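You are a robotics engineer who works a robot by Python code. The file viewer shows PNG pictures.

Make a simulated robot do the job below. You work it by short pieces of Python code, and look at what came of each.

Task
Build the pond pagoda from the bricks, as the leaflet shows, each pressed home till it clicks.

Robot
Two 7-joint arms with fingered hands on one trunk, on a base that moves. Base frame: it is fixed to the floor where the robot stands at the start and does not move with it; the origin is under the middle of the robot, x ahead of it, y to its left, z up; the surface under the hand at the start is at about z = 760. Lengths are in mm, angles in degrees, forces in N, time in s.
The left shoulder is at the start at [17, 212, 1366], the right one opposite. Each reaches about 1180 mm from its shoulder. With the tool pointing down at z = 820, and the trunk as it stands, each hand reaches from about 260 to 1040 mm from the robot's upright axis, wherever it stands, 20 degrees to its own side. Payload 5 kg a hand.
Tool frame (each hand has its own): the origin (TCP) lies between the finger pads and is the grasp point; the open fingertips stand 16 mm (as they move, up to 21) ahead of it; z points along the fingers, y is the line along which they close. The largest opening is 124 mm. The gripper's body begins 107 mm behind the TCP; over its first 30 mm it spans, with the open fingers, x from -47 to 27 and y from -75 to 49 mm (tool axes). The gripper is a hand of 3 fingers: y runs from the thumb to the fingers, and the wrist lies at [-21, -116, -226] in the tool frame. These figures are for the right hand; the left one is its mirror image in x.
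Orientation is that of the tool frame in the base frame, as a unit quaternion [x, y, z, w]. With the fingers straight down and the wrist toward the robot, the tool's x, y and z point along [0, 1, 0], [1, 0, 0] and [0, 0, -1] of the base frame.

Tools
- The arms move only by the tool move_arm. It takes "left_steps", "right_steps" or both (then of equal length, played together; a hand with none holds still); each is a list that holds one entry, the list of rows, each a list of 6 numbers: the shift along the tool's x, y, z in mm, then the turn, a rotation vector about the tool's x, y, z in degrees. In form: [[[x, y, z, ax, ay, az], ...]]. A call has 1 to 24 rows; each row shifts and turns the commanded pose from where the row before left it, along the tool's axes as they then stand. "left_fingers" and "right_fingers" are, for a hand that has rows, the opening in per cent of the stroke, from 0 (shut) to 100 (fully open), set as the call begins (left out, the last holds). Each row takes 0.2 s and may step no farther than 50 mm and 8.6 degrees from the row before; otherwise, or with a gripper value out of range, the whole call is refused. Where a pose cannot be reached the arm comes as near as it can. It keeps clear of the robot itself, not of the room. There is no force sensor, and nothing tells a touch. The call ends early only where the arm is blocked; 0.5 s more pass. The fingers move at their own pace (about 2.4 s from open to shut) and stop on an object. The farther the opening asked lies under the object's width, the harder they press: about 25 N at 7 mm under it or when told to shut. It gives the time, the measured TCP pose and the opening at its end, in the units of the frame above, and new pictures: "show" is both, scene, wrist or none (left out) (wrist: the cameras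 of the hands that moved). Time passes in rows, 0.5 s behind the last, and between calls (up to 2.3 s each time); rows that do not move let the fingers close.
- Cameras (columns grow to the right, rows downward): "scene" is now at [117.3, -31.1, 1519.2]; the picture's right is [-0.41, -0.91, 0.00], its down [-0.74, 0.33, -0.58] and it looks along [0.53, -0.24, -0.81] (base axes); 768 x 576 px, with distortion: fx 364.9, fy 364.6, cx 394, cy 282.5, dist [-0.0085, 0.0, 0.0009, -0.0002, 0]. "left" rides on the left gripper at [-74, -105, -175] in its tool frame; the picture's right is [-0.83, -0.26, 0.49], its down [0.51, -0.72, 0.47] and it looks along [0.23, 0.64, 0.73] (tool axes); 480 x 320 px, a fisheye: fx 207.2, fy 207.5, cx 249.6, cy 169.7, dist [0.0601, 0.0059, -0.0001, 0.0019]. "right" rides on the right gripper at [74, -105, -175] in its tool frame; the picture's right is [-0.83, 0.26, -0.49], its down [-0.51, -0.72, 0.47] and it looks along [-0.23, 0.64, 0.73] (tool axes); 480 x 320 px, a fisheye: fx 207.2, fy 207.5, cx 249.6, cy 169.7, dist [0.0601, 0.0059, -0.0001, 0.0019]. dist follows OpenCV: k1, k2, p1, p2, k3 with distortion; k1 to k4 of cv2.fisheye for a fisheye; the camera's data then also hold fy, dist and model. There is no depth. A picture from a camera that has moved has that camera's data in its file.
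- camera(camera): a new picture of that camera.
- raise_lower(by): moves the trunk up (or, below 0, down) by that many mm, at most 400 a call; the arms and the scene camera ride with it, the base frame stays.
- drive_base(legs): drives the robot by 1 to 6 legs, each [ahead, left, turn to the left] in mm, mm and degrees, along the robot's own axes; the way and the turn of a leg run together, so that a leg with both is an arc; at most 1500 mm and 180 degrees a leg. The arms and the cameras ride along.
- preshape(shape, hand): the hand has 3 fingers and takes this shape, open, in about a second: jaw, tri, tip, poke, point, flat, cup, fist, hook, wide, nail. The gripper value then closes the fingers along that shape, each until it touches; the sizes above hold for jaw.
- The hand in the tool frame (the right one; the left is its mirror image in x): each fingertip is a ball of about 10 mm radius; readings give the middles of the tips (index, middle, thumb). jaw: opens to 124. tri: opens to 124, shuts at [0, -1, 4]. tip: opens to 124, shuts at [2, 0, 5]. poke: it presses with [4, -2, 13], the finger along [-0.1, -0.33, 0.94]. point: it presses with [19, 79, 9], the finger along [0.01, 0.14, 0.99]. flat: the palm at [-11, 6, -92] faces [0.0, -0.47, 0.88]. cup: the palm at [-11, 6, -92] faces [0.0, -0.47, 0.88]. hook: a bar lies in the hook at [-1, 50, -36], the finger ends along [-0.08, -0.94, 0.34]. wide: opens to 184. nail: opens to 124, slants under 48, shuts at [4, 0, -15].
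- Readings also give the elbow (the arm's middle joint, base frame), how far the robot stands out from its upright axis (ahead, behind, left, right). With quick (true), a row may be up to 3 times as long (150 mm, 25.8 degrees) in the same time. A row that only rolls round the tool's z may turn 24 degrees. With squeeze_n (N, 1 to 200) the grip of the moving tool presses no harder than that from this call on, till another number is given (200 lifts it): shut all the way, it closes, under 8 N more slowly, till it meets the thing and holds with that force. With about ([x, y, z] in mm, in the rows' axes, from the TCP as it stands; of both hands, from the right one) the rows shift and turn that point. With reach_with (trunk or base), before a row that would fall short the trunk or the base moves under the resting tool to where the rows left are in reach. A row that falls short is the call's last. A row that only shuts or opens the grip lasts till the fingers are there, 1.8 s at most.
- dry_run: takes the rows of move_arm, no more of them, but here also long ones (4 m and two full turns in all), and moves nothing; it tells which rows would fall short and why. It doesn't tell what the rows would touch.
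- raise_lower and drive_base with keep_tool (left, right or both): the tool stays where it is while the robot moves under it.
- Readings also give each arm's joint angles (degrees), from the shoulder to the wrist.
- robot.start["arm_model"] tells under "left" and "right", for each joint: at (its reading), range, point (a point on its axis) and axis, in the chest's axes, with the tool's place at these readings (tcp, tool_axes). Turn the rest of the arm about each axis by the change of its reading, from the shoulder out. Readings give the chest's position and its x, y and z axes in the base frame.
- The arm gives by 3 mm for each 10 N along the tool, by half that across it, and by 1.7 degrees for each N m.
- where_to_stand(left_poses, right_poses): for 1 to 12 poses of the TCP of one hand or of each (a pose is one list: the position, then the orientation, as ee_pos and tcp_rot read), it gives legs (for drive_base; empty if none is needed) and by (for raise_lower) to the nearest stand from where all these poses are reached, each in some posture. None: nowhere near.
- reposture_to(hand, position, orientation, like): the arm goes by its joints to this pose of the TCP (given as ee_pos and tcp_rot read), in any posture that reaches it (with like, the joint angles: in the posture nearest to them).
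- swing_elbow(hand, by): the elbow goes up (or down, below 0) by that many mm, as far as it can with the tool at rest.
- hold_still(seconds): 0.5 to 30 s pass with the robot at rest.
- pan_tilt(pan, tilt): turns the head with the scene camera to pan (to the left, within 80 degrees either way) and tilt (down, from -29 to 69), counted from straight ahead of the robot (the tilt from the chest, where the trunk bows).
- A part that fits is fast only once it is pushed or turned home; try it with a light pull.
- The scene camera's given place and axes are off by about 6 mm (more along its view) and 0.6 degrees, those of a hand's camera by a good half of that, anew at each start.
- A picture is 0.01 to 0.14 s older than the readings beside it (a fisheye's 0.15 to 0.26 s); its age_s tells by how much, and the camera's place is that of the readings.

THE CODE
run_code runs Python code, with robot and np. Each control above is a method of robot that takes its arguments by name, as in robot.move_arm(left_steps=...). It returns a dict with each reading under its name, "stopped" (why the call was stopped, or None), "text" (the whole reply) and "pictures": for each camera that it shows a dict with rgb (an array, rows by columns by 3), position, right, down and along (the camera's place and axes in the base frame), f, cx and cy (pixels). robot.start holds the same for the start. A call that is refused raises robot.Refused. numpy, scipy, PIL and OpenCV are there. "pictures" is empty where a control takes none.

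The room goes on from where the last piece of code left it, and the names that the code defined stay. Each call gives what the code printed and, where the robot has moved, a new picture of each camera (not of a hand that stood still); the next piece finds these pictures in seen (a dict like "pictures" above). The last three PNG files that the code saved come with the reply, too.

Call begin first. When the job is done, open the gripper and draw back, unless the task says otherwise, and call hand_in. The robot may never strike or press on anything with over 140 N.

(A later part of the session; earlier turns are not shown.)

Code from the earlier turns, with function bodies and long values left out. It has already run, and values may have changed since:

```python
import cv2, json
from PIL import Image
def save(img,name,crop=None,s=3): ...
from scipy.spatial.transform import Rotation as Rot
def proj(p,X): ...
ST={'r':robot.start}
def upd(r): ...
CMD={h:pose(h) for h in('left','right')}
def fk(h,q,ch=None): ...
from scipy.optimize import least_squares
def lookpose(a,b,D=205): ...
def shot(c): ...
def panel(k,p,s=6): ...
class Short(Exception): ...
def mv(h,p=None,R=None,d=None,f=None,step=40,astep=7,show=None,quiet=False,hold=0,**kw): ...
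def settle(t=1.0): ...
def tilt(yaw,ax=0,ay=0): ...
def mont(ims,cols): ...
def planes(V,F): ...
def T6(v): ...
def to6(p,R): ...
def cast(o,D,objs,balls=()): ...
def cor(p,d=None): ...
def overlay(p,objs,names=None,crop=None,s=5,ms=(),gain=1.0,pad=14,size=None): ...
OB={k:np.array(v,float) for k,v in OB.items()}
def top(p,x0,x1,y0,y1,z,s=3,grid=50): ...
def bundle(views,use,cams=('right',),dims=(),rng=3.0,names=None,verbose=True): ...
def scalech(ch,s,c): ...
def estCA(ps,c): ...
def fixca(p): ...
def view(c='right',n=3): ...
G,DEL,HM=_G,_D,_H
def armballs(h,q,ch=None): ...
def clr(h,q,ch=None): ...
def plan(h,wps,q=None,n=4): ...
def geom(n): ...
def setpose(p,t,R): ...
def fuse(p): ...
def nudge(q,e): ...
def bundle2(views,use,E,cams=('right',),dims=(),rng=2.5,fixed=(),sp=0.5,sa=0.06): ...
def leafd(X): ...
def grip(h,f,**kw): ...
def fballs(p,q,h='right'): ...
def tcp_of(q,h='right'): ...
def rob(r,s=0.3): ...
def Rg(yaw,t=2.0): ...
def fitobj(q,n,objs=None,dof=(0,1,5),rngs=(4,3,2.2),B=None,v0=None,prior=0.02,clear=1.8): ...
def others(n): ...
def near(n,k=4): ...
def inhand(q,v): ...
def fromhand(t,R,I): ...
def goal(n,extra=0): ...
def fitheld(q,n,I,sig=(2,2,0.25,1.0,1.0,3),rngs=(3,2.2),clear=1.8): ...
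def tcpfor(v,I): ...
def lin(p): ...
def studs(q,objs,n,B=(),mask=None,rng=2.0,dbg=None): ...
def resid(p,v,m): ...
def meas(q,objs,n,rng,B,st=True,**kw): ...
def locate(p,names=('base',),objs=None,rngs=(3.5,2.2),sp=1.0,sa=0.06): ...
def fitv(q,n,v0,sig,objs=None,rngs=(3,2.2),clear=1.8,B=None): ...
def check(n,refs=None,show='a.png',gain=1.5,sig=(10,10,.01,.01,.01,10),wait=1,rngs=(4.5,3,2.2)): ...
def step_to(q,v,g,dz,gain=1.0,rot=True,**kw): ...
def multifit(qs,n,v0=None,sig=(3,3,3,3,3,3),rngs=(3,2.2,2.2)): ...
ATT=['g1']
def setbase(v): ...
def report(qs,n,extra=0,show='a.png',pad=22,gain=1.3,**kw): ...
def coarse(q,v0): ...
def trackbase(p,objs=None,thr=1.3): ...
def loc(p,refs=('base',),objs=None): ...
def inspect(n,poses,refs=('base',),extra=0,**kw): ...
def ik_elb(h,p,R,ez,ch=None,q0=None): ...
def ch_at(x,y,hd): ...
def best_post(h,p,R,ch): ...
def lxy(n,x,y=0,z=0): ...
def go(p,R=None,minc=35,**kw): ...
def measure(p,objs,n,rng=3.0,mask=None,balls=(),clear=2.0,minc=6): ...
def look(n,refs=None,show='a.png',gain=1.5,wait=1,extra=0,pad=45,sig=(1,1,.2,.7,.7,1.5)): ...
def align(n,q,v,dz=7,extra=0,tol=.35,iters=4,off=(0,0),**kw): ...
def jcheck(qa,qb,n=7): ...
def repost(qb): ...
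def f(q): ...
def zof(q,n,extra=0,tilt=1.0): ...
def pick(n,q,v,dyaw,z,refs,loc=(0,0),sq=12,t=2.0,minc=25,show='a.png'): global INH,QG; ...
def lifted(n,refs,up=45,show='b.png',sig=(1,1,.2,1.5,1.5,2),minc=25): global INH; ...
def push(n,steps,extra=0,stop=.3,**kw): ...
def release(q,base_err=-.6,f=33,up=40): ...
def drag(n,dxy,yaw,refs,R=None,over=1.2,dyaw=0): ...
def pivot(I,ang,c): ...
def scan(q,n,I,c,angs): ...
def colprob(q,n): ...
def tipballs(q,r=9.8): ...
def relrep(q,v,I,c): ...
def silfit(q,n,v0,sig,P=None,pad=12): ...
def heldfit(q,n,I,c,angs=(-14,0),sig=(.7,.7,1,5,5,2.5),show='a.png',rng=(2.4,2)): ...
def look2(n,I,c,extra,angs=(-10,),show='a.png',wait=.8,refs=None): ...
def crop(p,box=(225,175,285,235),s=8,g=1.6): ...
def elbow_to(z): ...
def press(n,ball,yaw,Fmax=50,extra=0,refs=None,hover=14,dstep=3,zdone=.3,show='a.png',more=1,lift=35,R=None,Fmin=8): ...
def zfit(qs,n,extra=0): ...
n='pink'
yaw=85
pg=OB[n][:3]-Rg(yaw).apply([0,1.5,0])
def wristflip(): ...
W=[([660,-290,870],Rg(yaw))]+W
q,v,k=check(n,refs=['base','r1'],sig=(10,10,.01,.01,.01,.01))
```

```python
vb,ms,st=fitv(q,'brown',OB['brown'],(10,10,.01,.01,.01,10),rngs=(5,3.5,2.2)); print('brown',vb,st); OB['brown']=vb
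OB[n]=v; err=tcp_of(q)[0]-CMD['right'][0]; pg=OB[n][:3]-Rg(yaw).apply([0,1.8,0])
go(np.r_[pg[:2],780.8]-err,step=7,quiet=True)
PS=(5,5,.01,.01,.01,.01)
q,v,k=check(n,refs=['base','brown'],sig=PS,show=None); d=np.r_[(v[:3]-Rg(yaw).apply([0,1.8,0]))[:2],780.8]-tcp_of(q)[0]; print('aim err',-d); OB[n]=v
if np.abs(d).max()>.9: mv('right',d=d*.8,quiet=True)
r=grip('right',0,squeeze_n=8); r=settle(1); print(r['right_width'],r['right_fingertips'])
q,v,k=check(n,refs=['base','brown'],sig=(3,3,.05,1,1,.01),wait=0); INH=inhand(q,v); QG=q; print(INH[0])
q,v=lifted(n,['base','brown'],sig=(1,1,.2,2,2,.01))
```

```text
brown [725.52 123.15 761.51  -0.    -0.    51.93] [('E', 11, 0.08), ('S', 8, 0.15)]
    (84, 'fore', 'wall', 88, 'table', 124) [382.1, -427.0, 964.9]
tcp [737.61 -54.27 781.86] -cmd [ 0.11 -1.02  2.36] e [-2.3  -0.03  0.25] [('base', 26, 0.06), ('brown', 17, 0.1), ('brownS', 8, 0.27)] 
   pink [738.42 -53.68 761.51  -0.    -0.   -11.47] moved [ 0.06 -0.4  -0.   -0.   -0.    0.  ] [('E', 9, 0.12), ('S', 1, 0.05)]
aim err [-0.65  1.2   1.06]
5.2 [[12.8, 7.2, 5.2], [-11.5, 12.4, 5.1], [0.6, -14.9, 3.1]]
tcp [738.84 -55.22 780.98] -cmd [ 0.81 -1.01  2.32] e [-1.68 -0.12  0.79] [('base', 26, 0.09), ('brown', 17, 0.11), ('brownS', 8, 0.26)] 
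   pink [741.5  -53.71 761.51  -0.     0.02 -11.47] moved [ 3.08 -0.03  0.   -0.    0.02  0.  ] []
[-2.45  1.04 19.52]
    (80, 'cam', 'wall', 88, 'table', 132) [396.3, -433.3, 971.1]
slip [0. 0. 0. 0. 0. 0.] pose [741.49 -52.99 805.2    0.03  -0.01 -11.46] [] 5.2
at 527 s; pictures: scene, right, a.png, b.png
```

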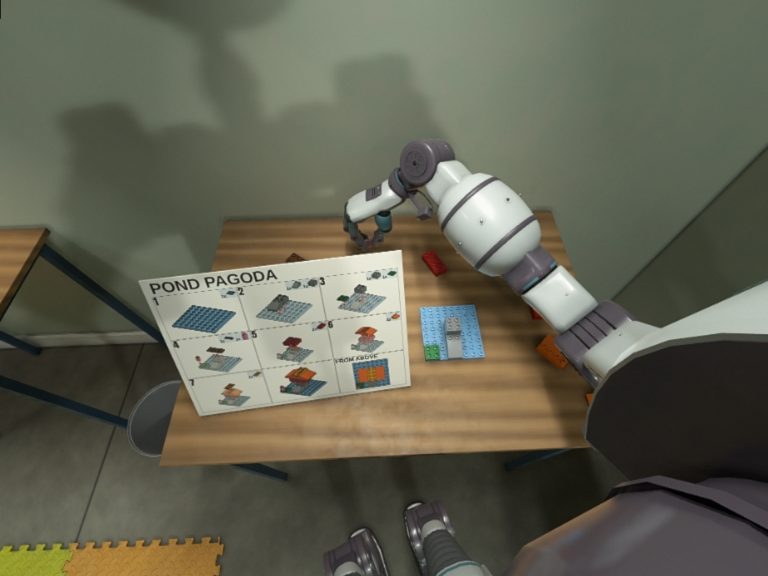

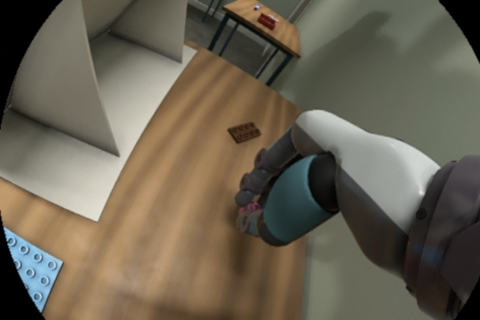

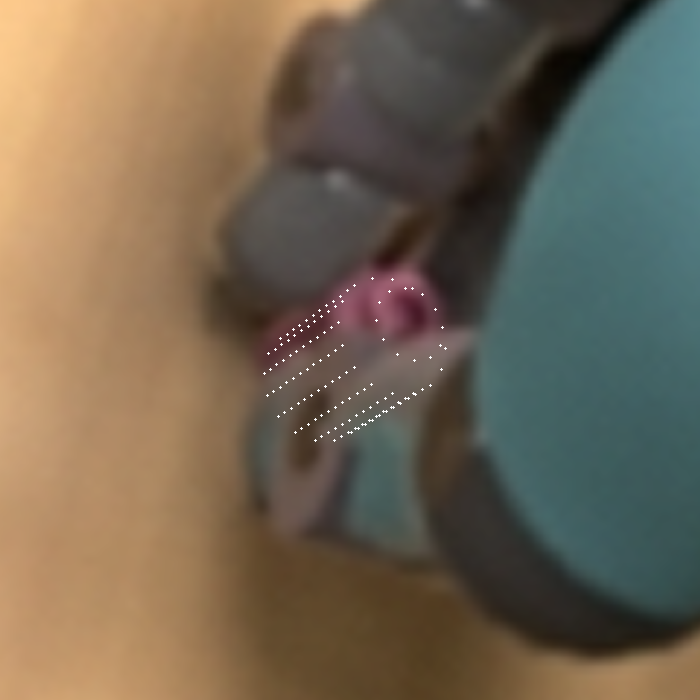

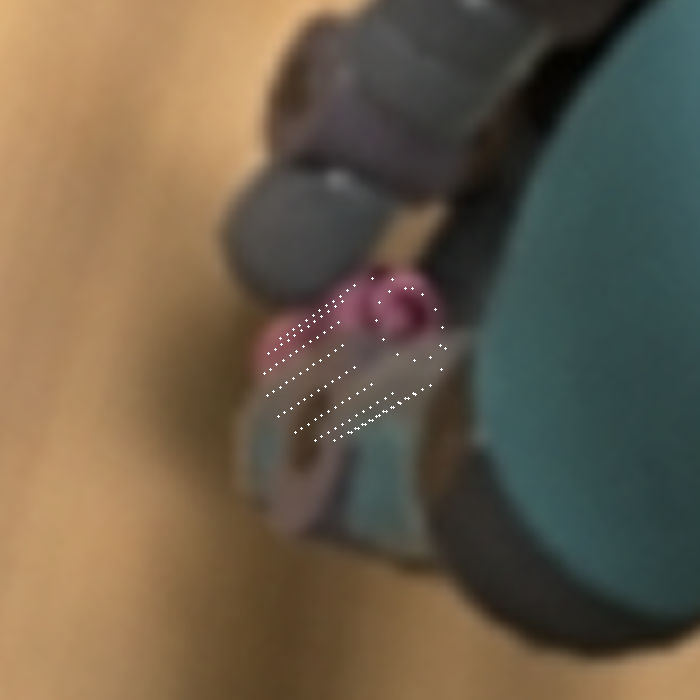

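```python
def pinkP(q):
    im=q['rgb'].astype(float); r,g,b=im[...,0],im[...,1],im[...,2]
    x=(.55*r+.6*b-1.15*g); return x
x=pinkP(q); print(np.round(x[198:216,238:264]).astype(int))
```

```text
[[-1  0  1 -1  0  1  0  0 -1  0  1  1 -1 -1 -1 -2 -2 -1 -1 -1  0  0  0 -1
  -1 -2]
 [-1  0  1  0  0  1  0  0  0 -1 -1  0 -1 -1 -2 -2 -2 -2 -1 -1  0 -1 -1 -1
  -1 -1]
 [ 0 -1 -1 -1 -1 -1  1  0 -1  0  0  0  2  1  1  0  1  0  2  0 -1 -1 -1 -1
  -1 -1]
 [ 0 -1 -1 -1  0  1  1  0  0  0  1  3  4  7  6  6  6  6  5  3  1 -1  0 -1
  -1 -1]
 [ 0 -1 -1 -1  1  1  1  1  1  1  3  7 10 13 13 15 15 15 14  9  6  1  1 -1
  -1 -1]
 [-1  0  0  0  0  1  1  1  3  6 10 15 18 21 22 24 26 26 23 18 10  5  1  0
  -1 -1]
 [-1 -1  0  1  1  2  1  3  6 11 18 23 25 26 28 29 30 30 27 22 16  8  2  1
  -1 -1]
 [-1 -1  0  1  3  4  5  7 12 19 24 28 29 28 29 30 30 29 26 22 17 11  3  0
  -1 -2]
 [-1  0  1  3  7  8 10 12 17 24 29 29 29 28 28 30 30 26 24 22 19 12  6  2
  -1 -2]
 [-2  0  3  8 12 13 16 17 21 24 28 28 26 24 25 28 26 25 23 21 18 13  6  1
  -1 -2]
 [ 0  4  9 14 17 20 19 20 20 21 22 22 20 19 21 22 23 22 21 18 17 11  6  2
  -1 -3]
 [ 3  9 16 20 23 22 19 18 16 13 14 13 13 13 15 15 17 16 16 14 14  9  4  0
  -2 -5]
 [ 6 13 20 24 23 20 16 13 10  9  8  8  8  8  9  9  9 10 11  9  8  5  2  0
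  -1 -5]
 [ 8 17 23 23 19 15 11  8  6  5  5  5  6  6  4  5  4  5  5  4  3  1  1 -1
  -1 -4]
 [ 9 17 19 18 14  9  6  4  5  4  4  4  6  5  4  2  2  1  1  1  1  0  0 -1
  -3 -6]
 [ 8 12 14 11  8  5  4  2  4  4  4  4  4  4  3  1  0  0 -1  0  0  0  0 -2
  -3 -6]
 [ 3  7  8  6  3  3  2  3  4  4  3  3  1  2  1  0  0  0  0  0  0  1  0 -1
  -3 -7]
 [ 0  3  3  2  2  2  2  1  3  2  2  1  0  0  0  0  0  0  0 -1 -1  0  1 -1
  -3 -6]]
at 527 s; pictures: none, as the robot has not moved
```

```python
def pinkfit(q,I,sig=(3,3,1.5,1.5)):
    x=pinkP(q); t,R=tcp_of(q); v0=fromhand(t,R,I); th=np.linspace(0,2*np.pi,48,endpoint=False); ring=np.c_[np.cos(th),np.sin(th),0*th]
    X=np.r_[ring*7.8,ring*7.8+[0,0,19.2],ring*4.7+[0,0,23.2]]
    def hull(v): tt,RR=T6(v); return cv2.convexHull(proj(q,RR.apply(X)+tt).astype(np.float32))
    c=proj(q,v0[:3]+[0,0,15])[0]; x0,y0=int(c[0])-18,int(c[1])-14; sub=cv2.resize(x[y0:y0+30,x0:x0+34].astype(np.float32),None,fx=4,fy=4,interpolation=cv2.INTER_CUBIC)
    thr=.47*np.percentile(sub[sub>.3*sub.max()],70); cs,_=cv2.findContours((sub>thr).astype(np.uint8),cv2.RETR_EXTERNAL,cv2.CHAIN_APPROX_NONE); C=(max(cs,key=len)[:,0]+.5)/4-.5+[x0,y0]
    C=C[(C[:,1]<206.5-(C[:,0]-259)*.27)][::3]
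    def f(z):
        v=v0.copy(); v[[0,1,3,4]]+=z; Hh=hull(v); return np.r_[rob(np.array([cv2.pointPolygonTest(Hh,(float(a),float(b)),True) for a,b in C])-.1,.4),z/np.array(sig)]
    s=least_squares(f,np.zeros(4),diff_step=None,jac=lambda z:np.stack([(f(z+e*.05)-f(z-e*.05))/.1 for e in np.eye(4)],1)); v=v0.copy(); v[[0,1,3,4]]+=s.x
    return v,dict(uv=C),np.median(np.abs(s.fun[:len(C)]))
for qq in(QG,q):
    v,m,e=pinkfit(qq,INH); print(inhand(qq,v)[0],v[3:5],e,len(m['uv']))
INH=inhand(q,v)
Image.fromarray(overlay(q,{**OB,n:v},[n],size=700,pad=18,ms=[m],gain=1.8)).save('a.png')
s=view('scene'); c=proj(s,v[:3])[0].astype(int); save(s['rgb'],'b.png',(c[0]-25,c[1]-30,c[0]+25,c[1]+15),14)
```

```text
[-2.29  3.29 19.6 ] [-0.3   0.17] 0.29853358580522493 39
[-1.87  2.69 19.58] [0.04 0.84] 0.385422460155039 40
at 527 s; pictures: a.png, b.png
```

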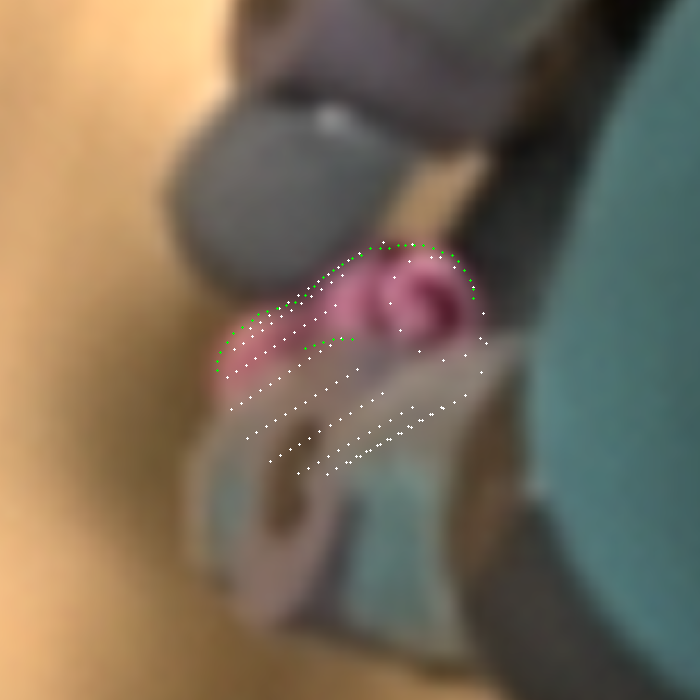

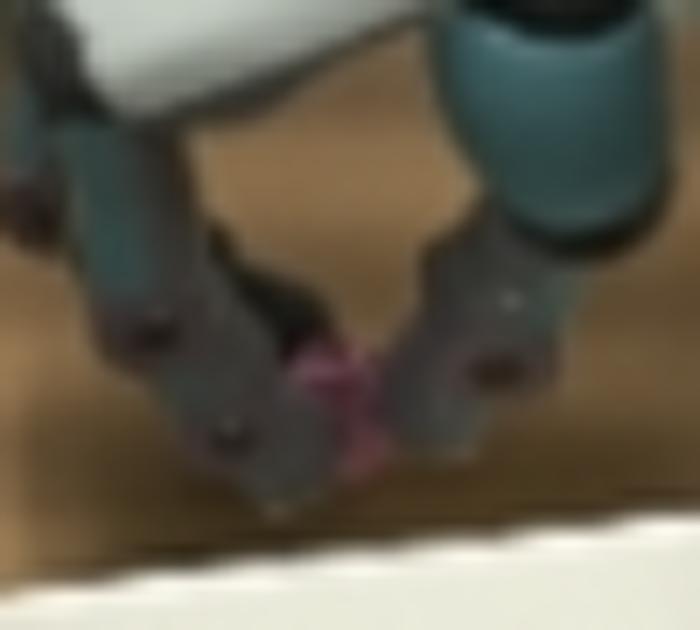

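```python
R=Rg(15); I0=(np.array([-1.75,1.9,19.55]),INH[1]); INH=(I0[0],R.inv()*Rot.from_euler('z',goal(n)[5],degrees=True))
t,R=tcpfor(goal(n),INH); print(t)
W=[([720,-180,850],Rg(85)),([650,-270,855],Rg(70)),([530,-275,860],Rg(22)),([t[0]+3,t[1]-15,850],R),(t+[0,0,16],R)]
plan('right',W)
for w in W: go(*w,step=25,astep=6,minc=12,quiet=True)
def look3(n,wait=.8,show='a.png',extra=0,gain=2.2,refs=None):
    settle(wait); p=view(); tt,RR=tcp_of(cor(fuse(p))); q=locate(p,refs or ['base']+ATT,{**OB,n:fromhand(tt,RR,INH)}); t,R=tcp_of(q); v=fromhand(t,R,INH)
    print('tcp-cmd',t-CMD['right'][0],'e',q['e'][:3],q['stat'],'\n   OFF',v-goal(n,extra),'w',p['r']['right_width'])
    if show: Image.fromarray(overlay(q,{**OB,n:v},[n,'green'],size=800,pad=25,ms=q['ms'],gain=gain)).save(show)
    return q,v
q,v=look3(n)
```

```text
[ 462.06 -176.73  793.78]
[ 720. -180.  850.] q [ 21.  37.  -9. 100.  69. -79. -51.] e 0.0 elb [ 354. -525.  995.] end (150, 'hand', 'wall', 107, 'table', 155) worst (90, 'cam')
[ 650. -270.  855.] q [  1.  40.   6. 114.  67. -73. -40.] e 0.0 elb [ 240. -594. 1001.] end (147, 'hand', 'wall', 192, 'table', 161) worst (140, 'hand')
[ 530. -275.  860.] q [-17.  14.  16. 139.  22. -74.  -2.] e 0.0 elb [  24. -472.  941.] end (120, 'hand', 'wall', 274, 'table', 176) worst (120, 'hand')
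[ 465.06 -191.73  850.  ] q [-22.   1.   3. 144.   0. -73.   3.] e 0.0 elb [ -52. -375.  942.] end (30, 'fing', 'wall', 337, 'table', 183) worst (30, 'fing')
[ 462.06 -176.73  809.78] q [-23.  -1.   1. 139.  -3. -67.   3.] e 0.0 elb [ -65. -366.  947.] end (20, 'fing', 'wall', 340, 'table', 180) worst (20, 'fing')
    (150, 'hand', 'wall', 107, 'table', 154) [355.0, -524.3, 993.3]
    (147, 'hand', 'wall', 189, 'table', 167) [241.8, -595.5, 1002.6]
    (120, 'hand', 'wall', 272, 'table', 181) [33.3, -498.1, 953.6]
    (30, 'fing', 'wall', 336, 'table', 186) [-17.2, -463.8, 947.6]
    (21, 'fing', 'wall', 340, 'table', 161) [-17.8, -463.5, 955.6]
tcp-cmd [-0.33  0.09 -0.17] e [-0.34 -0.11 -0.11] [('base', 7, 0.05)] 
   OFF [-0.3   0.09 15.83  0.   -0.09  0.02] w 3.7
at 536 s; pictures: scene, right, a.png
```

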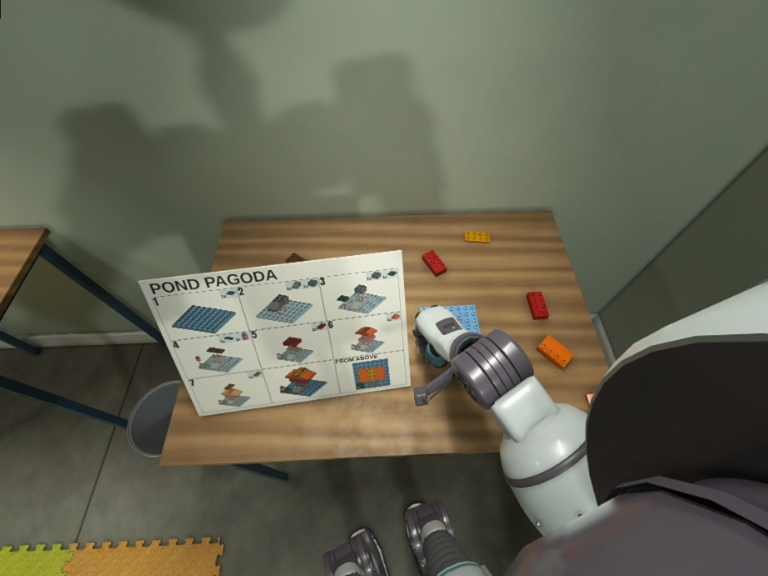

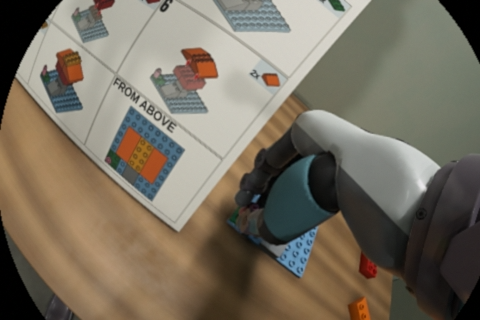

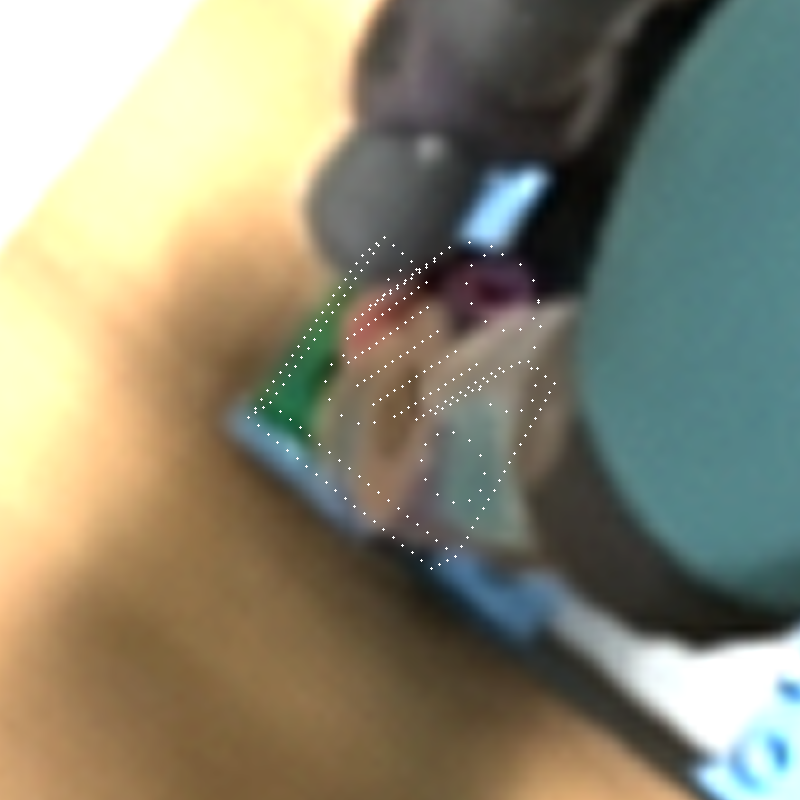

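```python
Q=q
mk=np.zeros((320,480),np.uint8)
cv2.fillPoly(mk,[np.array([(236,196),(241,180),(255,155),(270,143),(293,122),(305,110),(325,108),(480,160),(480,320),(405,320),(402,280),(340,214),(312,228),(288,242),(272,245),(258,236),(244,233),(238,222),(240,210),(238,204)])],1)
MKP=cv2.dilate(mk,np.ones((3,3),np.uint8))>0
_fb=fballs; HMS=HM['right']
def tight(on,M=None):
    global fballs
    if on: HM['right']=M; fballs=lambda p,q,h='right':[]
    else: HM['right']=HMS; fballs=_fb
tight(True,MKP)
q=locate(nudge(Q,-Q['e']),['base','green','gs'],sp=1.5); print(q['e'],q['stat'],fromhand(*tcp_of(q),INH)-goal(n))
qq=dict(q); im=q['rgb'].copy(); im[MKP]=im[MKP]//2+np.array([60,0,0],np.uint8); qq['rgb']=im
Image.fromarray(overlay(qq,OB,['base','green','gs'],crop=(215,170,335,290),s=8,ms=q['ms'],gain=1.6)).save('a.png')
```

```text
[-0.72 -0.74 -0.21 -0.    0.01 -0.  ] [('base', 14, 0.06), ('baseS', 6, 0.08), ('gs', 2, 0.02)] [-0.68 -0.55 15.74  0.   -0.09  0.02]
at 536 s; pictures: a.png
```

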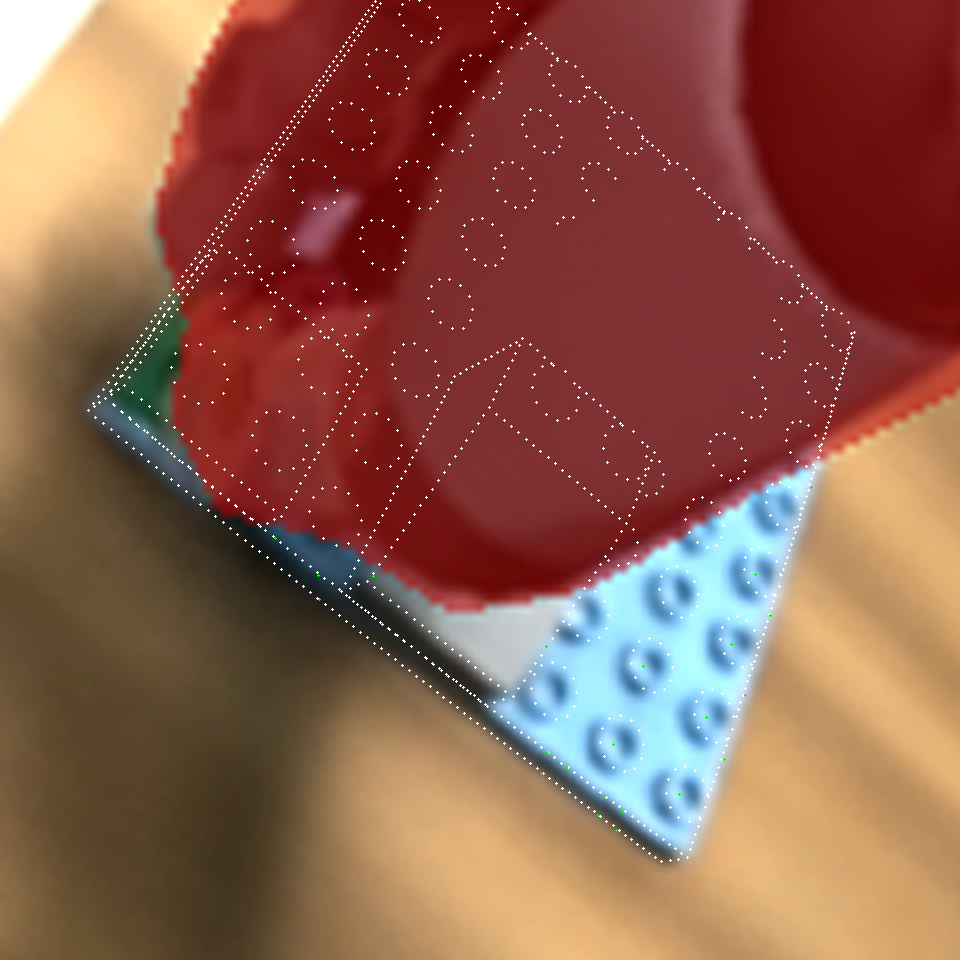

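```python
RF=['base','green','gs']; v=fromhand(*tcp_of(q),INH); g=goal(n)
step_to(q,v,g,7,rot=False); q,v=look3(n,refs=RF,show=None)
for i in range(2):
    if np.abs((v-g)[:2]).max()<.5: break
    step_to(q,v,v+(g+[0,0,6.5,0,0,0]-v)*.7,0,rot=False); q,v=look3(n,refs=RF,show=None)
ims=[crop(q,box=(222,185,272,235),s=9,g=2.2)]
for dz in(2.5,2,1.5):
    mv('right',d=[0,0,-dz],step=4,quiet=True); q,v=look3(n,refs=RF,show=None); ims.append(crop(q,box=(222,185,272,235),s=9,g=2.2))
Image.fromarray(mont(ims,2)).save('a.png')
```

```text
tcp-cmd [ 0.39 -0.49 -0.12] e [-0.75 -0.79 -0.06] [('base', 11, 0.07), ('baseS', 7, 0.08), ('gs', 2, 0.67)] 
   OFF [ 1.14  0.06  7.15 -0.02 -0.19 -0.01] w 3.7
tcp-cmd [ 1.19 -0.46  0.35] e [-0.75 -0.79 -0.05] [('base', 11, 0.07), ('baseS', 7, 0.11), ('gs', 2, 0.63)] 
   OFF [ 1.14  0.05  7.17 -0.02 -0.19 -0.01] w 3.7
tcp-cmd [ 1.36 -0.82 -0.69] e [-0.11  0.1  -0.17] [('base', 12, 0.06), ('baseS', 6, 0.11), ('gs', 1, 0.29)] 
   OFF [ 0.5  -0.34  5.66  0.02 -0.17 -0.06] w 3.7
tcp-cmd [ 0.01 -0.53  0.06] e [-1.39 -0.52 -0.68] [('base', 12, 0.05), ('baseS', 6, 0.09), ('gs', 7, 0.18)] 
   OFF [-0.82 -0.02  3.91  0.08 -0.22 -0.01] w 3.6
tcp-cmd [ 0.01 -0.26  1.23] e [-1.2  -0.77 -0.37] [('base', 12, 0.06), ('baseS', 6, 0.11), ('gs', 11, 0.08)] 
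   OFF [-0.82  0.23  3.08  0.03 -0.24  0.  ] w 3.6
tcp-cmd [ 0.06 -0.21  2.59] e [-1.18 -0.82 -0.33] [('base', 11, 0.06), ('baseS', 6, 0.09), ('gs', 10, 0.11)] 
   OFF [-0.76  0.27  2.95  0.03 -0.26  0.  ] w 3.6
at 543 s; pictures: scene, right, a.png
```

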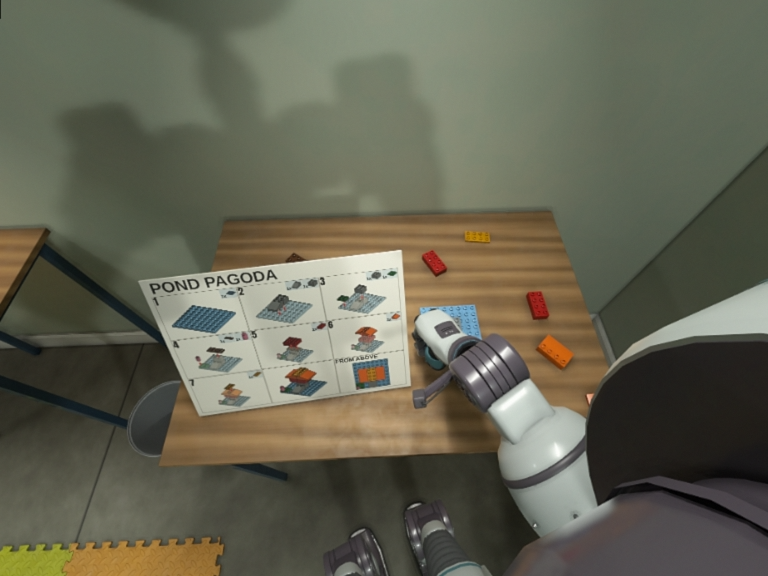

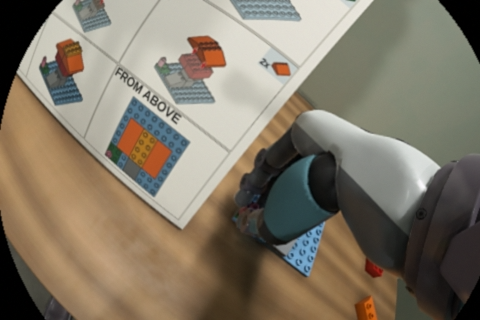

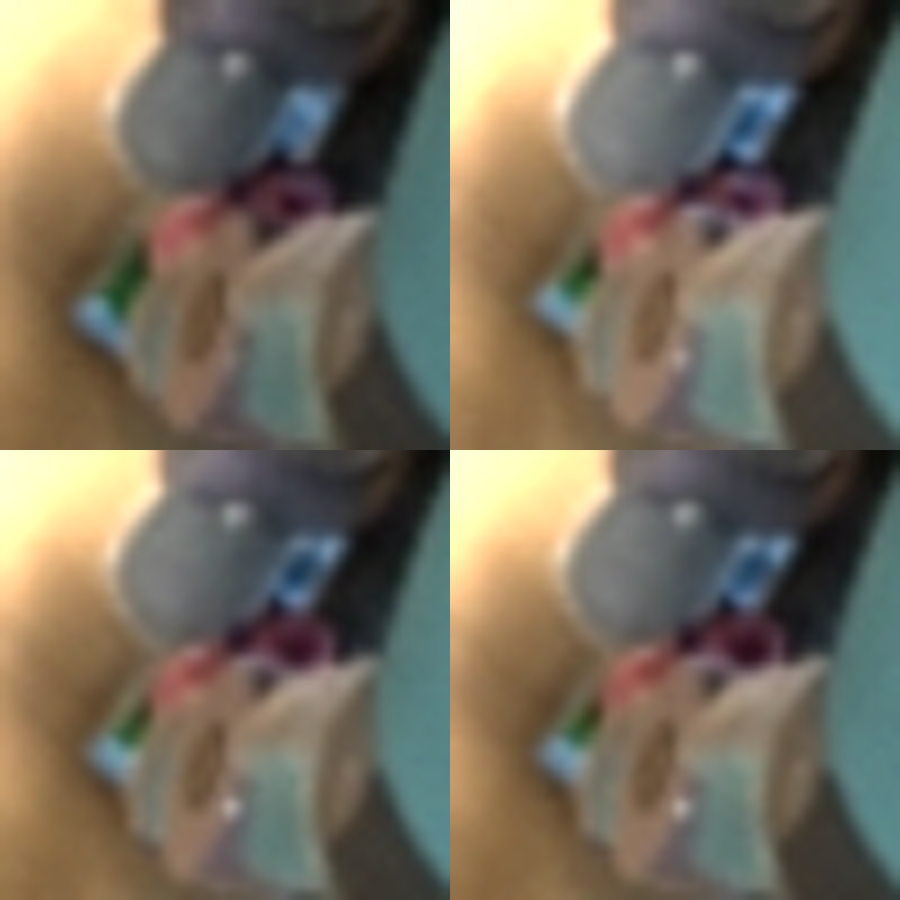

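```python
mv('right',d=[0,0,5.2],step=2,quiet=True); q,v=look3(n,refs=RF,show=None); ims=[crop(q,box=(222,185,272,235),s=9,g=2.2)]
grip('right',0,squeeze_n=14)
mv('right',d=[.8,-.1,0],quiet=True); q,v=look3(n,refs=RF,show=None); ims.append(crop(q,box=(222,185,272,235),s=9,g=2.2)); print(ST['r']['right_fingertips'])
for dz in(2,1.5,1.5,1.5):
    mv('right',d=[0,0,-dz],step=4,quiet=True); q,v=look3(n,refs=RF,show=None); ims.append(crop(q,box=(222,185,272,235),s=9,g=2.2))
Image.fromarray(mont(ims,3)).save('a.png')
```

```text
tcp-cmd [ 0.48 -0.51 -0.3 ] e [-1.24 -0.54 -0.57] [('base', 12, 0.03), ('baseS', 7, 0.07), ('gs', 2, 0.26)] 
   OFF [-0.36 -0.01  5.24  0.07 -0.19  0.  ] w 3.6
tcp-cmd [ 0.58 -0.46 -0.25] e [-1.22 -0.09 -0.86] [('base', 13, 0.03), ('baseS', 6, 0.12), ('gs', 5, 0.35)] 
   OFF [ 0.56 -0.06  5.31  0.06 -0.24  0.04] w 2.4
[[13.6, 8.1, 4.2], [-12.2, 10.7, 4.9], [1.1, -14.6, 3.0]]
tcp-cmd [ 0.36 -0.16  1.11] e [-0.98 -0.59 -0.39] [('base', 12, 0.03), ('baseS', 7, 0.06), ('gs', 5, 0.26)] 
   OFF [ 0.31  0.24  4.65  0.06 -0.16  0.01] w 2.6
tcp-cmd [ 0.38 -0.45  0.98] e [-1.03 -0.74 -0.22] [('base', 12, 0.09), ('baseS', 7, 0.12), ('gs', 8, 0.13)] 
   OFF [ 0.34 -0.05  3.02  0.05 -0.2   0.04] w 2.6
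tcp-cmd [ 0.49 -0.36  2.14] e [-1.02 -0.72 -0.16] [('base', 13, 0.1), ('baseS', 7, 0.07), ('gs', 9, 0.14)] 
   OFF [ 0.48  0.06  2.69  0.1  -0.27  0.04] w 3.4
tcp-cmd [ 0.59 -0.42  3.46] e [-1.39 -0.44 -0.74] [('base', 12, 0.07), ('baseS', 7, 0.1), ('gs', 10, 0.18)] 
   OFF [ 0.58  0.02  2.51  0.17 -0.3  -0.02] w 3.7
at 552 s; pictures: scene, a.png
```

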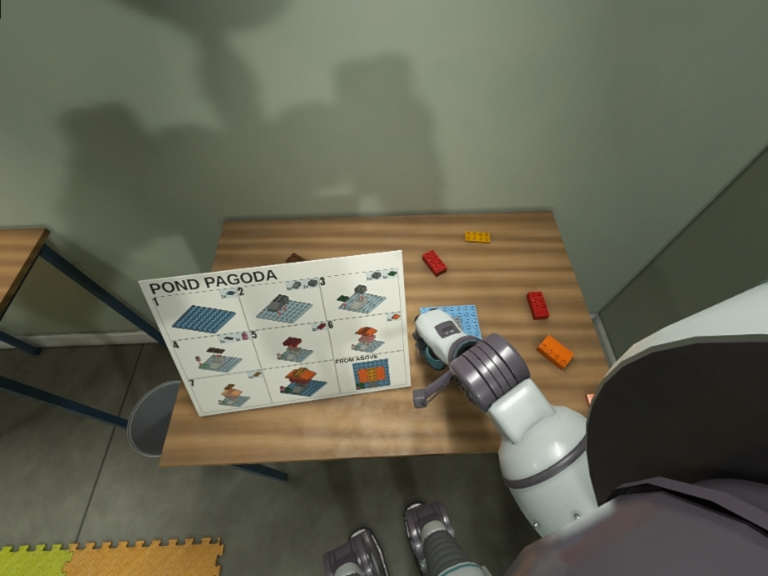

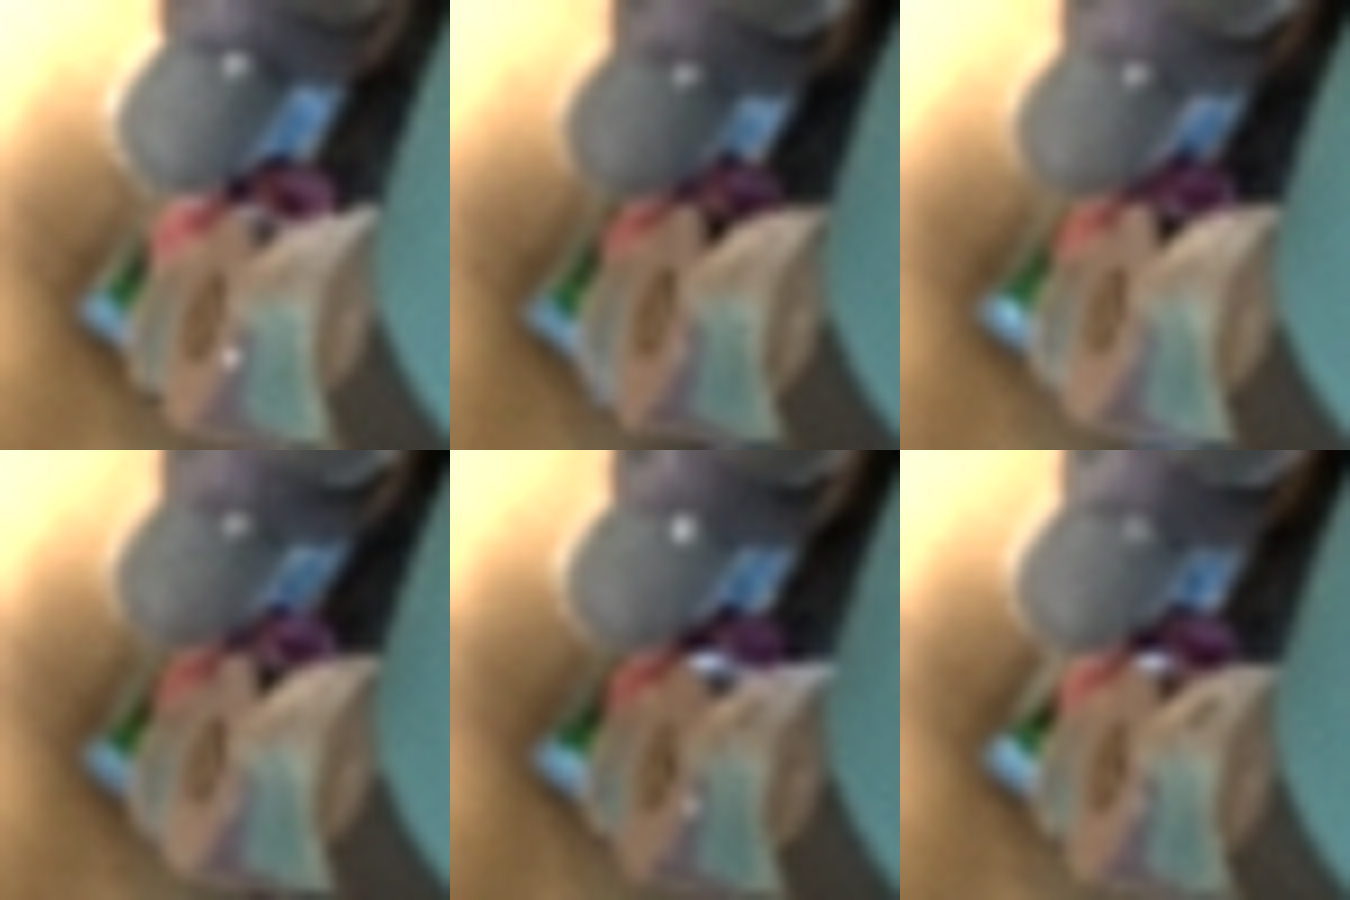

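```python
ims=[]
for dz in(1.5,1.5,1.5,1.5):
    mv('right',d=[0,0,-dz],step=4,quiet=True); q,v=look3(n,refs=RF,show=None); ims.append(crop(q,box=(222,185,272,235),s=9,g=2.2))
    if (v-g)[2]<-.2: break
Image.fromarray(mont(ims,2)).save('a.png'); print(ST['r']['right_fingertips'])
```

```text
tcp-cmd [ 0.6  -0.29  4.59] e [-1.34 -0.24 -0.73] [('base', 12, 0.05), ('baseS', 7, 0.09), ('gs', 8, 0.15)] 
   OFF [ 0.61  0.12  2.15  0.09 -0.34 -0.02] w 3.8
tcp-cmd [ 0.84 -0.47  5.77] e [-1.37 -0.53 -0.69] [('base', 12, 0.06), ('baseS', 7, 0.14), ('gs', 8, 0.17)] 
   OFF [ 0.9  -0.11  1.84 -0.04 -0.51 -0.1 ] w 4.3
tcp-cmd [ 0.97 -0.3   6.99] e [-1.38 -0.43 -0.73] [('base', 13, 0.05), ('baseS', 7, 0.13), ('gs', 8, 0.15)] 
   OFF [ 1.07  0.06  1.56 -0.06 -0.6  -0.1 ] w 4.5
tcp-cmd [-0.15 -0.23  7.02] e [-0.81 -0.46 -0.36] [('base', 13, 0.07), ('baseS', 7, 0.1), ('gs', 8, 0.1)] 
   OFF [-0.07  0.11  0.09 -0.1  -0.54 -0.01] w 3.7
[[13.5, 5.7, 4.5], [-13.1, 11.3, 3.6], [0.2, -13.5, 2.6]]
at 557 s; pictures: scene, a.png
```

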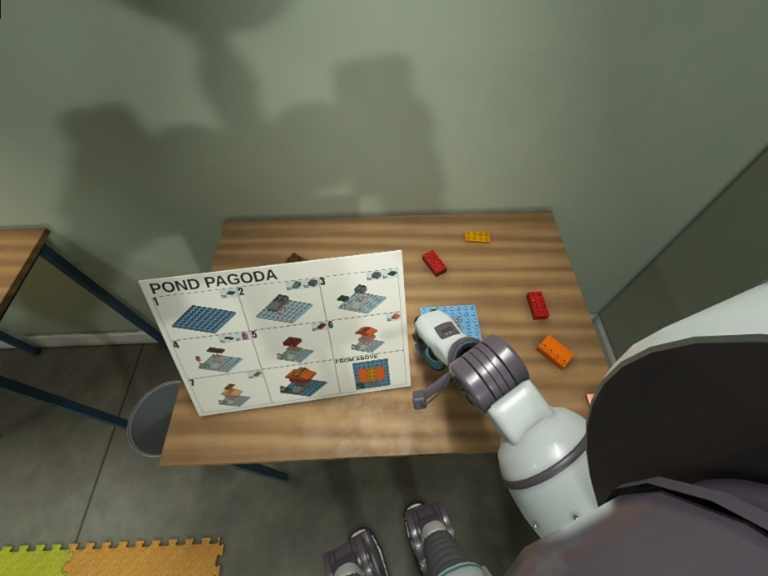

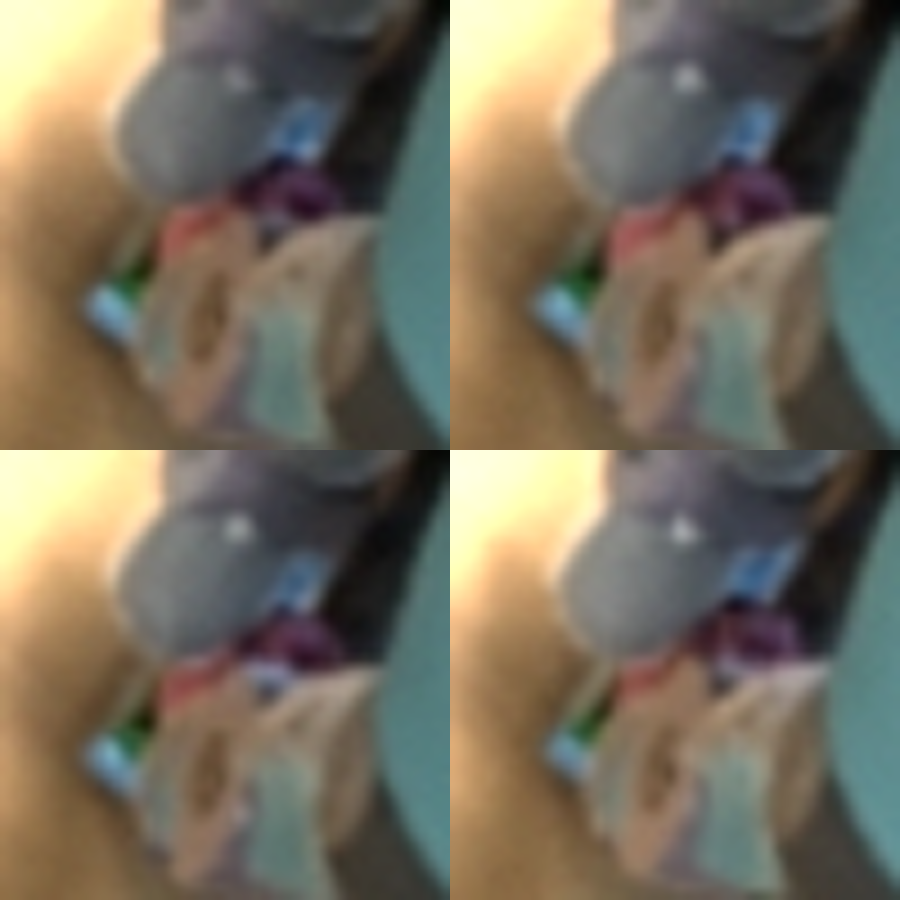

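```python
mv('right',d=[0,0,7.2],step=1.5,quiet=True); q,v=look3(n,refs=RF,show=None); bx=(222,180,277,235); ims=[crop(q,box=bx,s=8,g=2.2)]
for f in(8,14):
    grip('right',f); settle(.7); p=view(); ims.append(crop(p,box=bx,s=8,g=2.2)); print(p['r']['right_width'],p['r']['right_fingertips'])
Image.fromarray(mont(ims,3)).save('a.png')
```

```text
tcp-cmd [ 0.07 -0.73  1.05] e [-0.67 -0.59 -0.05] [('base', 13, 0.07), ('baseS', 6, 0.06), ('gs', 9, 0.16)] 
   OFF [ 0.01 -0.34  1.3   0.03 -0.15 -0.01] w 2.6
13.8 [[11.7, 11.8, 4.0], [-12.5, 13.5, 3.6], [0.8, -14.4, 1.0]]
15.4 [[11.9, 13.1, 4.5], [-11.9, 15.8, 4.0], [0.0, -15.1, 1.7]]
at 563 s; pictures: scene, right, a.png
```

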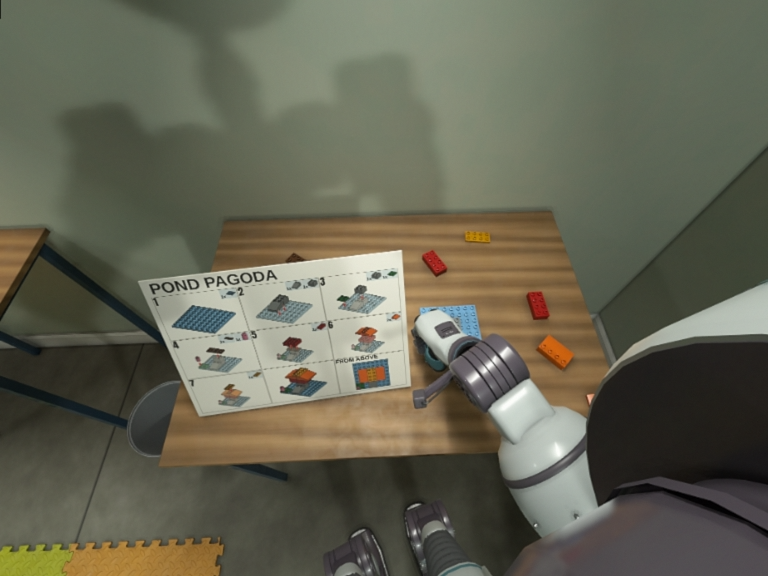

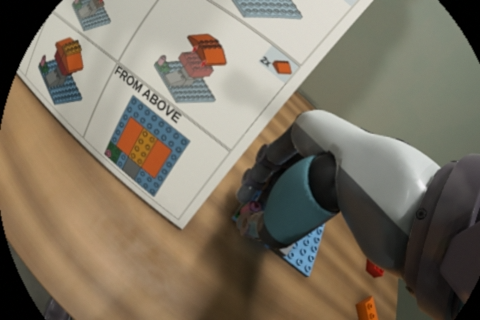

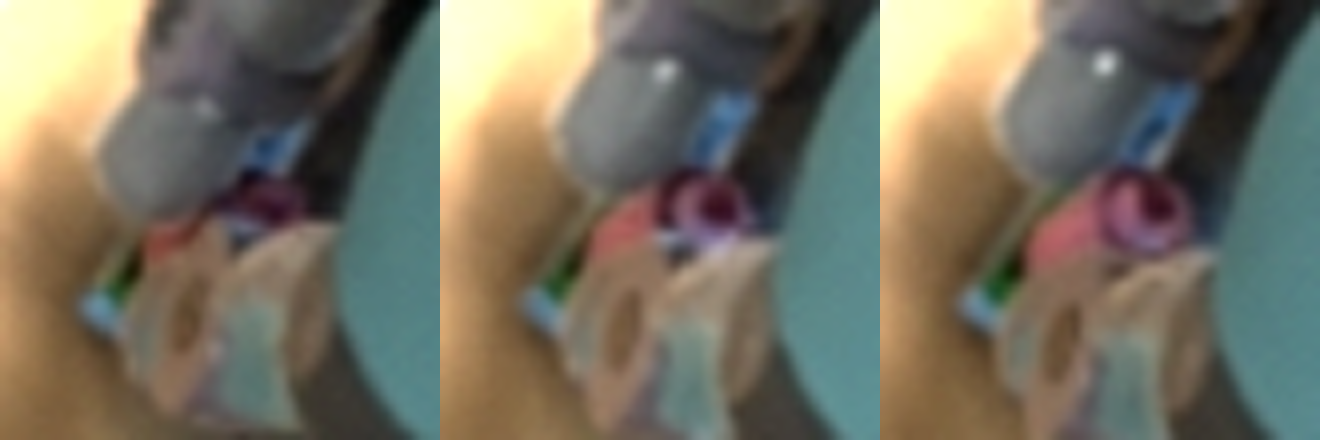

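```python
tight(False)
grip('right',22); mv('right',d=[0,0,24],step=3,quiet=True); mv('right',d=[3,-15,28],step=10,quiet=True)
OB[n]=goal(n)+[0,0,3,0,0,0]; ATT.append(n)
go([500,-255,850],Rg(20),step=20,quiet=True); upd(robot.preshape(shape='poke',hand='right'))
IP5=[([505,-255,848],tilt(15,-8,0)),([520,-262,850],tilt(85,-5,0))]; plan('right',IP5)
qs,vs=inspect(n,IP5,refs=['base','gs','g2','green'],gain=1.5,sig=(3,3,3,3,3,.01)); print(OB['base']); zfit(qs,n)
```

```text
(95, 'fing', 'wall', 303, 'table', 191) [26.6, -551.5, 983.5]
[ 505. -255.  848.] q [-26.  19.   7. 141.   8. -61.  17.] e 0.0 elb [ -14. -521.  978.] end (100, 'fing', 'wall', 300, 'table', 186) worst (97, 'fing')
[ 520. -262.  850.] q [-17.  62.  -0. 125.  82. -49. -48.] e 0.0 elb [ 232. -715. 1149.] end (56, 'fing', 'wall', 210, 'table', 247) worst (56, 'fing')
[(array([-0.3 , -1.17,  0.19]), [('base', 29, 0.14), ('baseS', 33, 0.14), ('gs', 25, 0.06), ('gsS', 2, 0.23), ('g2', 15, 0.06), ('g2S', 4, 0.16), ('green', 7, 0.21), ('greenS', 2, 0.49)]), (array([-1.05, -0.75,  0.21]), [('base', 45, 0.1), ('baseS', 26, 0.15), ('gs', 17, 0.12), ('gsS', 2, 0.16), ('g2', 17, 0.27), ('g2S', 2, 0.05), ('green', 4, 0.04), ('greenS', 3, 0.37)])]
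pink off goal [ 0.95  0.22  3.21 -0.98 -1.37  0.  ] [(10, 0.21), (1, 0.01), (5, 0.25), (1, 0.01)]
[ 522.19 -232.55  761.51    0.      0.      1.22]
   pink z over home 3.57 [(7, 0.38), (1, 0.1)]
   pink z over home 4.02 [(5, 0.39), (1, 0.1)]
at 575 s; pictures: scene, right, a.png
```

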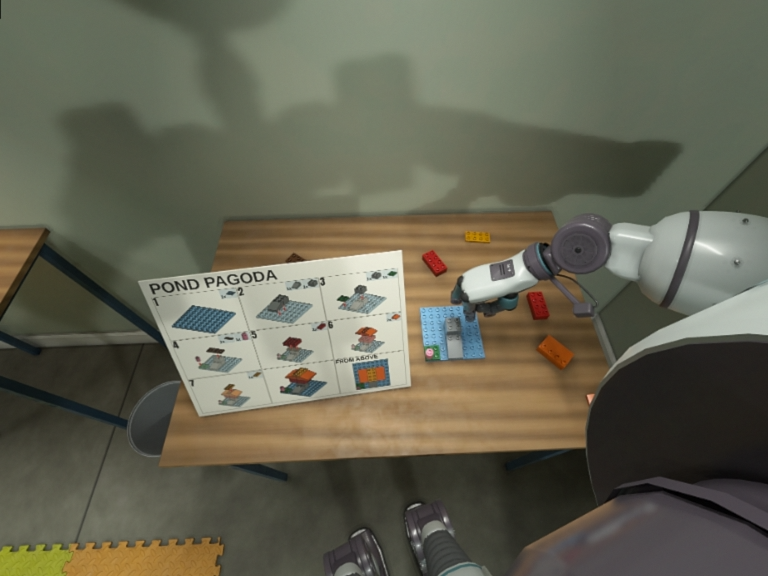

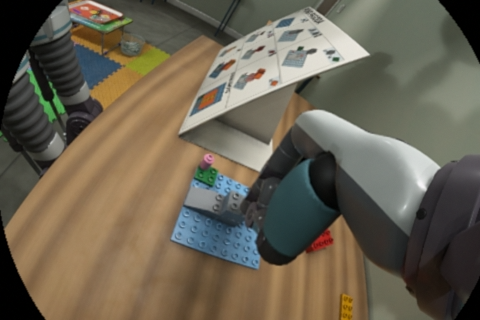

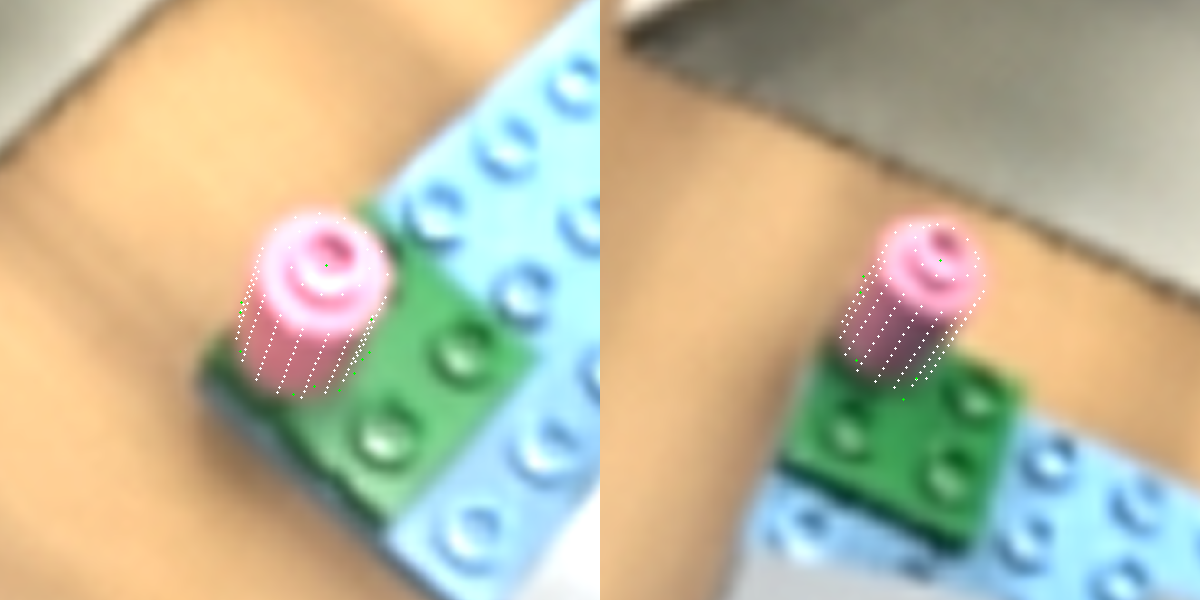

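```python
OB[n]=vs[0]
for qq in qs: print(trackbase(nudge(qq,-qq['e']),thr=5)-OB['base'])
qb=[locate(nudge(qq,-qq['e']),['base'],sa=.15) for qq in qs]; print([(qq['e'],qq['stat']) for qq in qb])
for nm,ex in(('green',-90),('gs',0),('g2',0),('pink',0)):
    v=report(qb,nm,ex,show='a.png' if nm=='green' else None,pad=10,sig=(3,3,3,3,3,3 if nm!='pink' else .01))
```

```text
[ 0.35  1.2   0.    0.    0.   -0.17]
[ 1.41  1.01  0.    0.    0.   -0.28]
[(array([-0.23, -0.77,  0.06, -0.09,  0.01,  0.  ]), [('base', 29, 0.16), ('baseS', 33, 0.12)]), (array([-0.79, -0.68,  0.31, -0.04,  0.04,  0.08]), [('base', 45, 0.1), ('baseS', 26, 0.14)])]
green off goal [ 0.94 -0.01 -1.23  2.13 -0.63 -2.04] [(7, 0.26), (2, 0.29), (4, 0.22), (3, 0.03)]
gs off goal [ 0.34  0.   -0.16 -0.74  0.35 -0.1 ] [(26, 0.08), (2, 0.09), (21, 0.09), (2, 0.1)]
g2 off goal [ 0.22  0.31 -0.42 -0.15 -0.14  0.26] [(14, 0.03), (4, 0.06), (13, 0.18), (2, 0.05)]
pink off goal [ 1.    0.2   3.15 -1.18 -1.52  0.  ] [(10, 0.2), (1, 0.04), (5, 0.3), (1, 0.04)]
at 575 s; pictures: a.png
```

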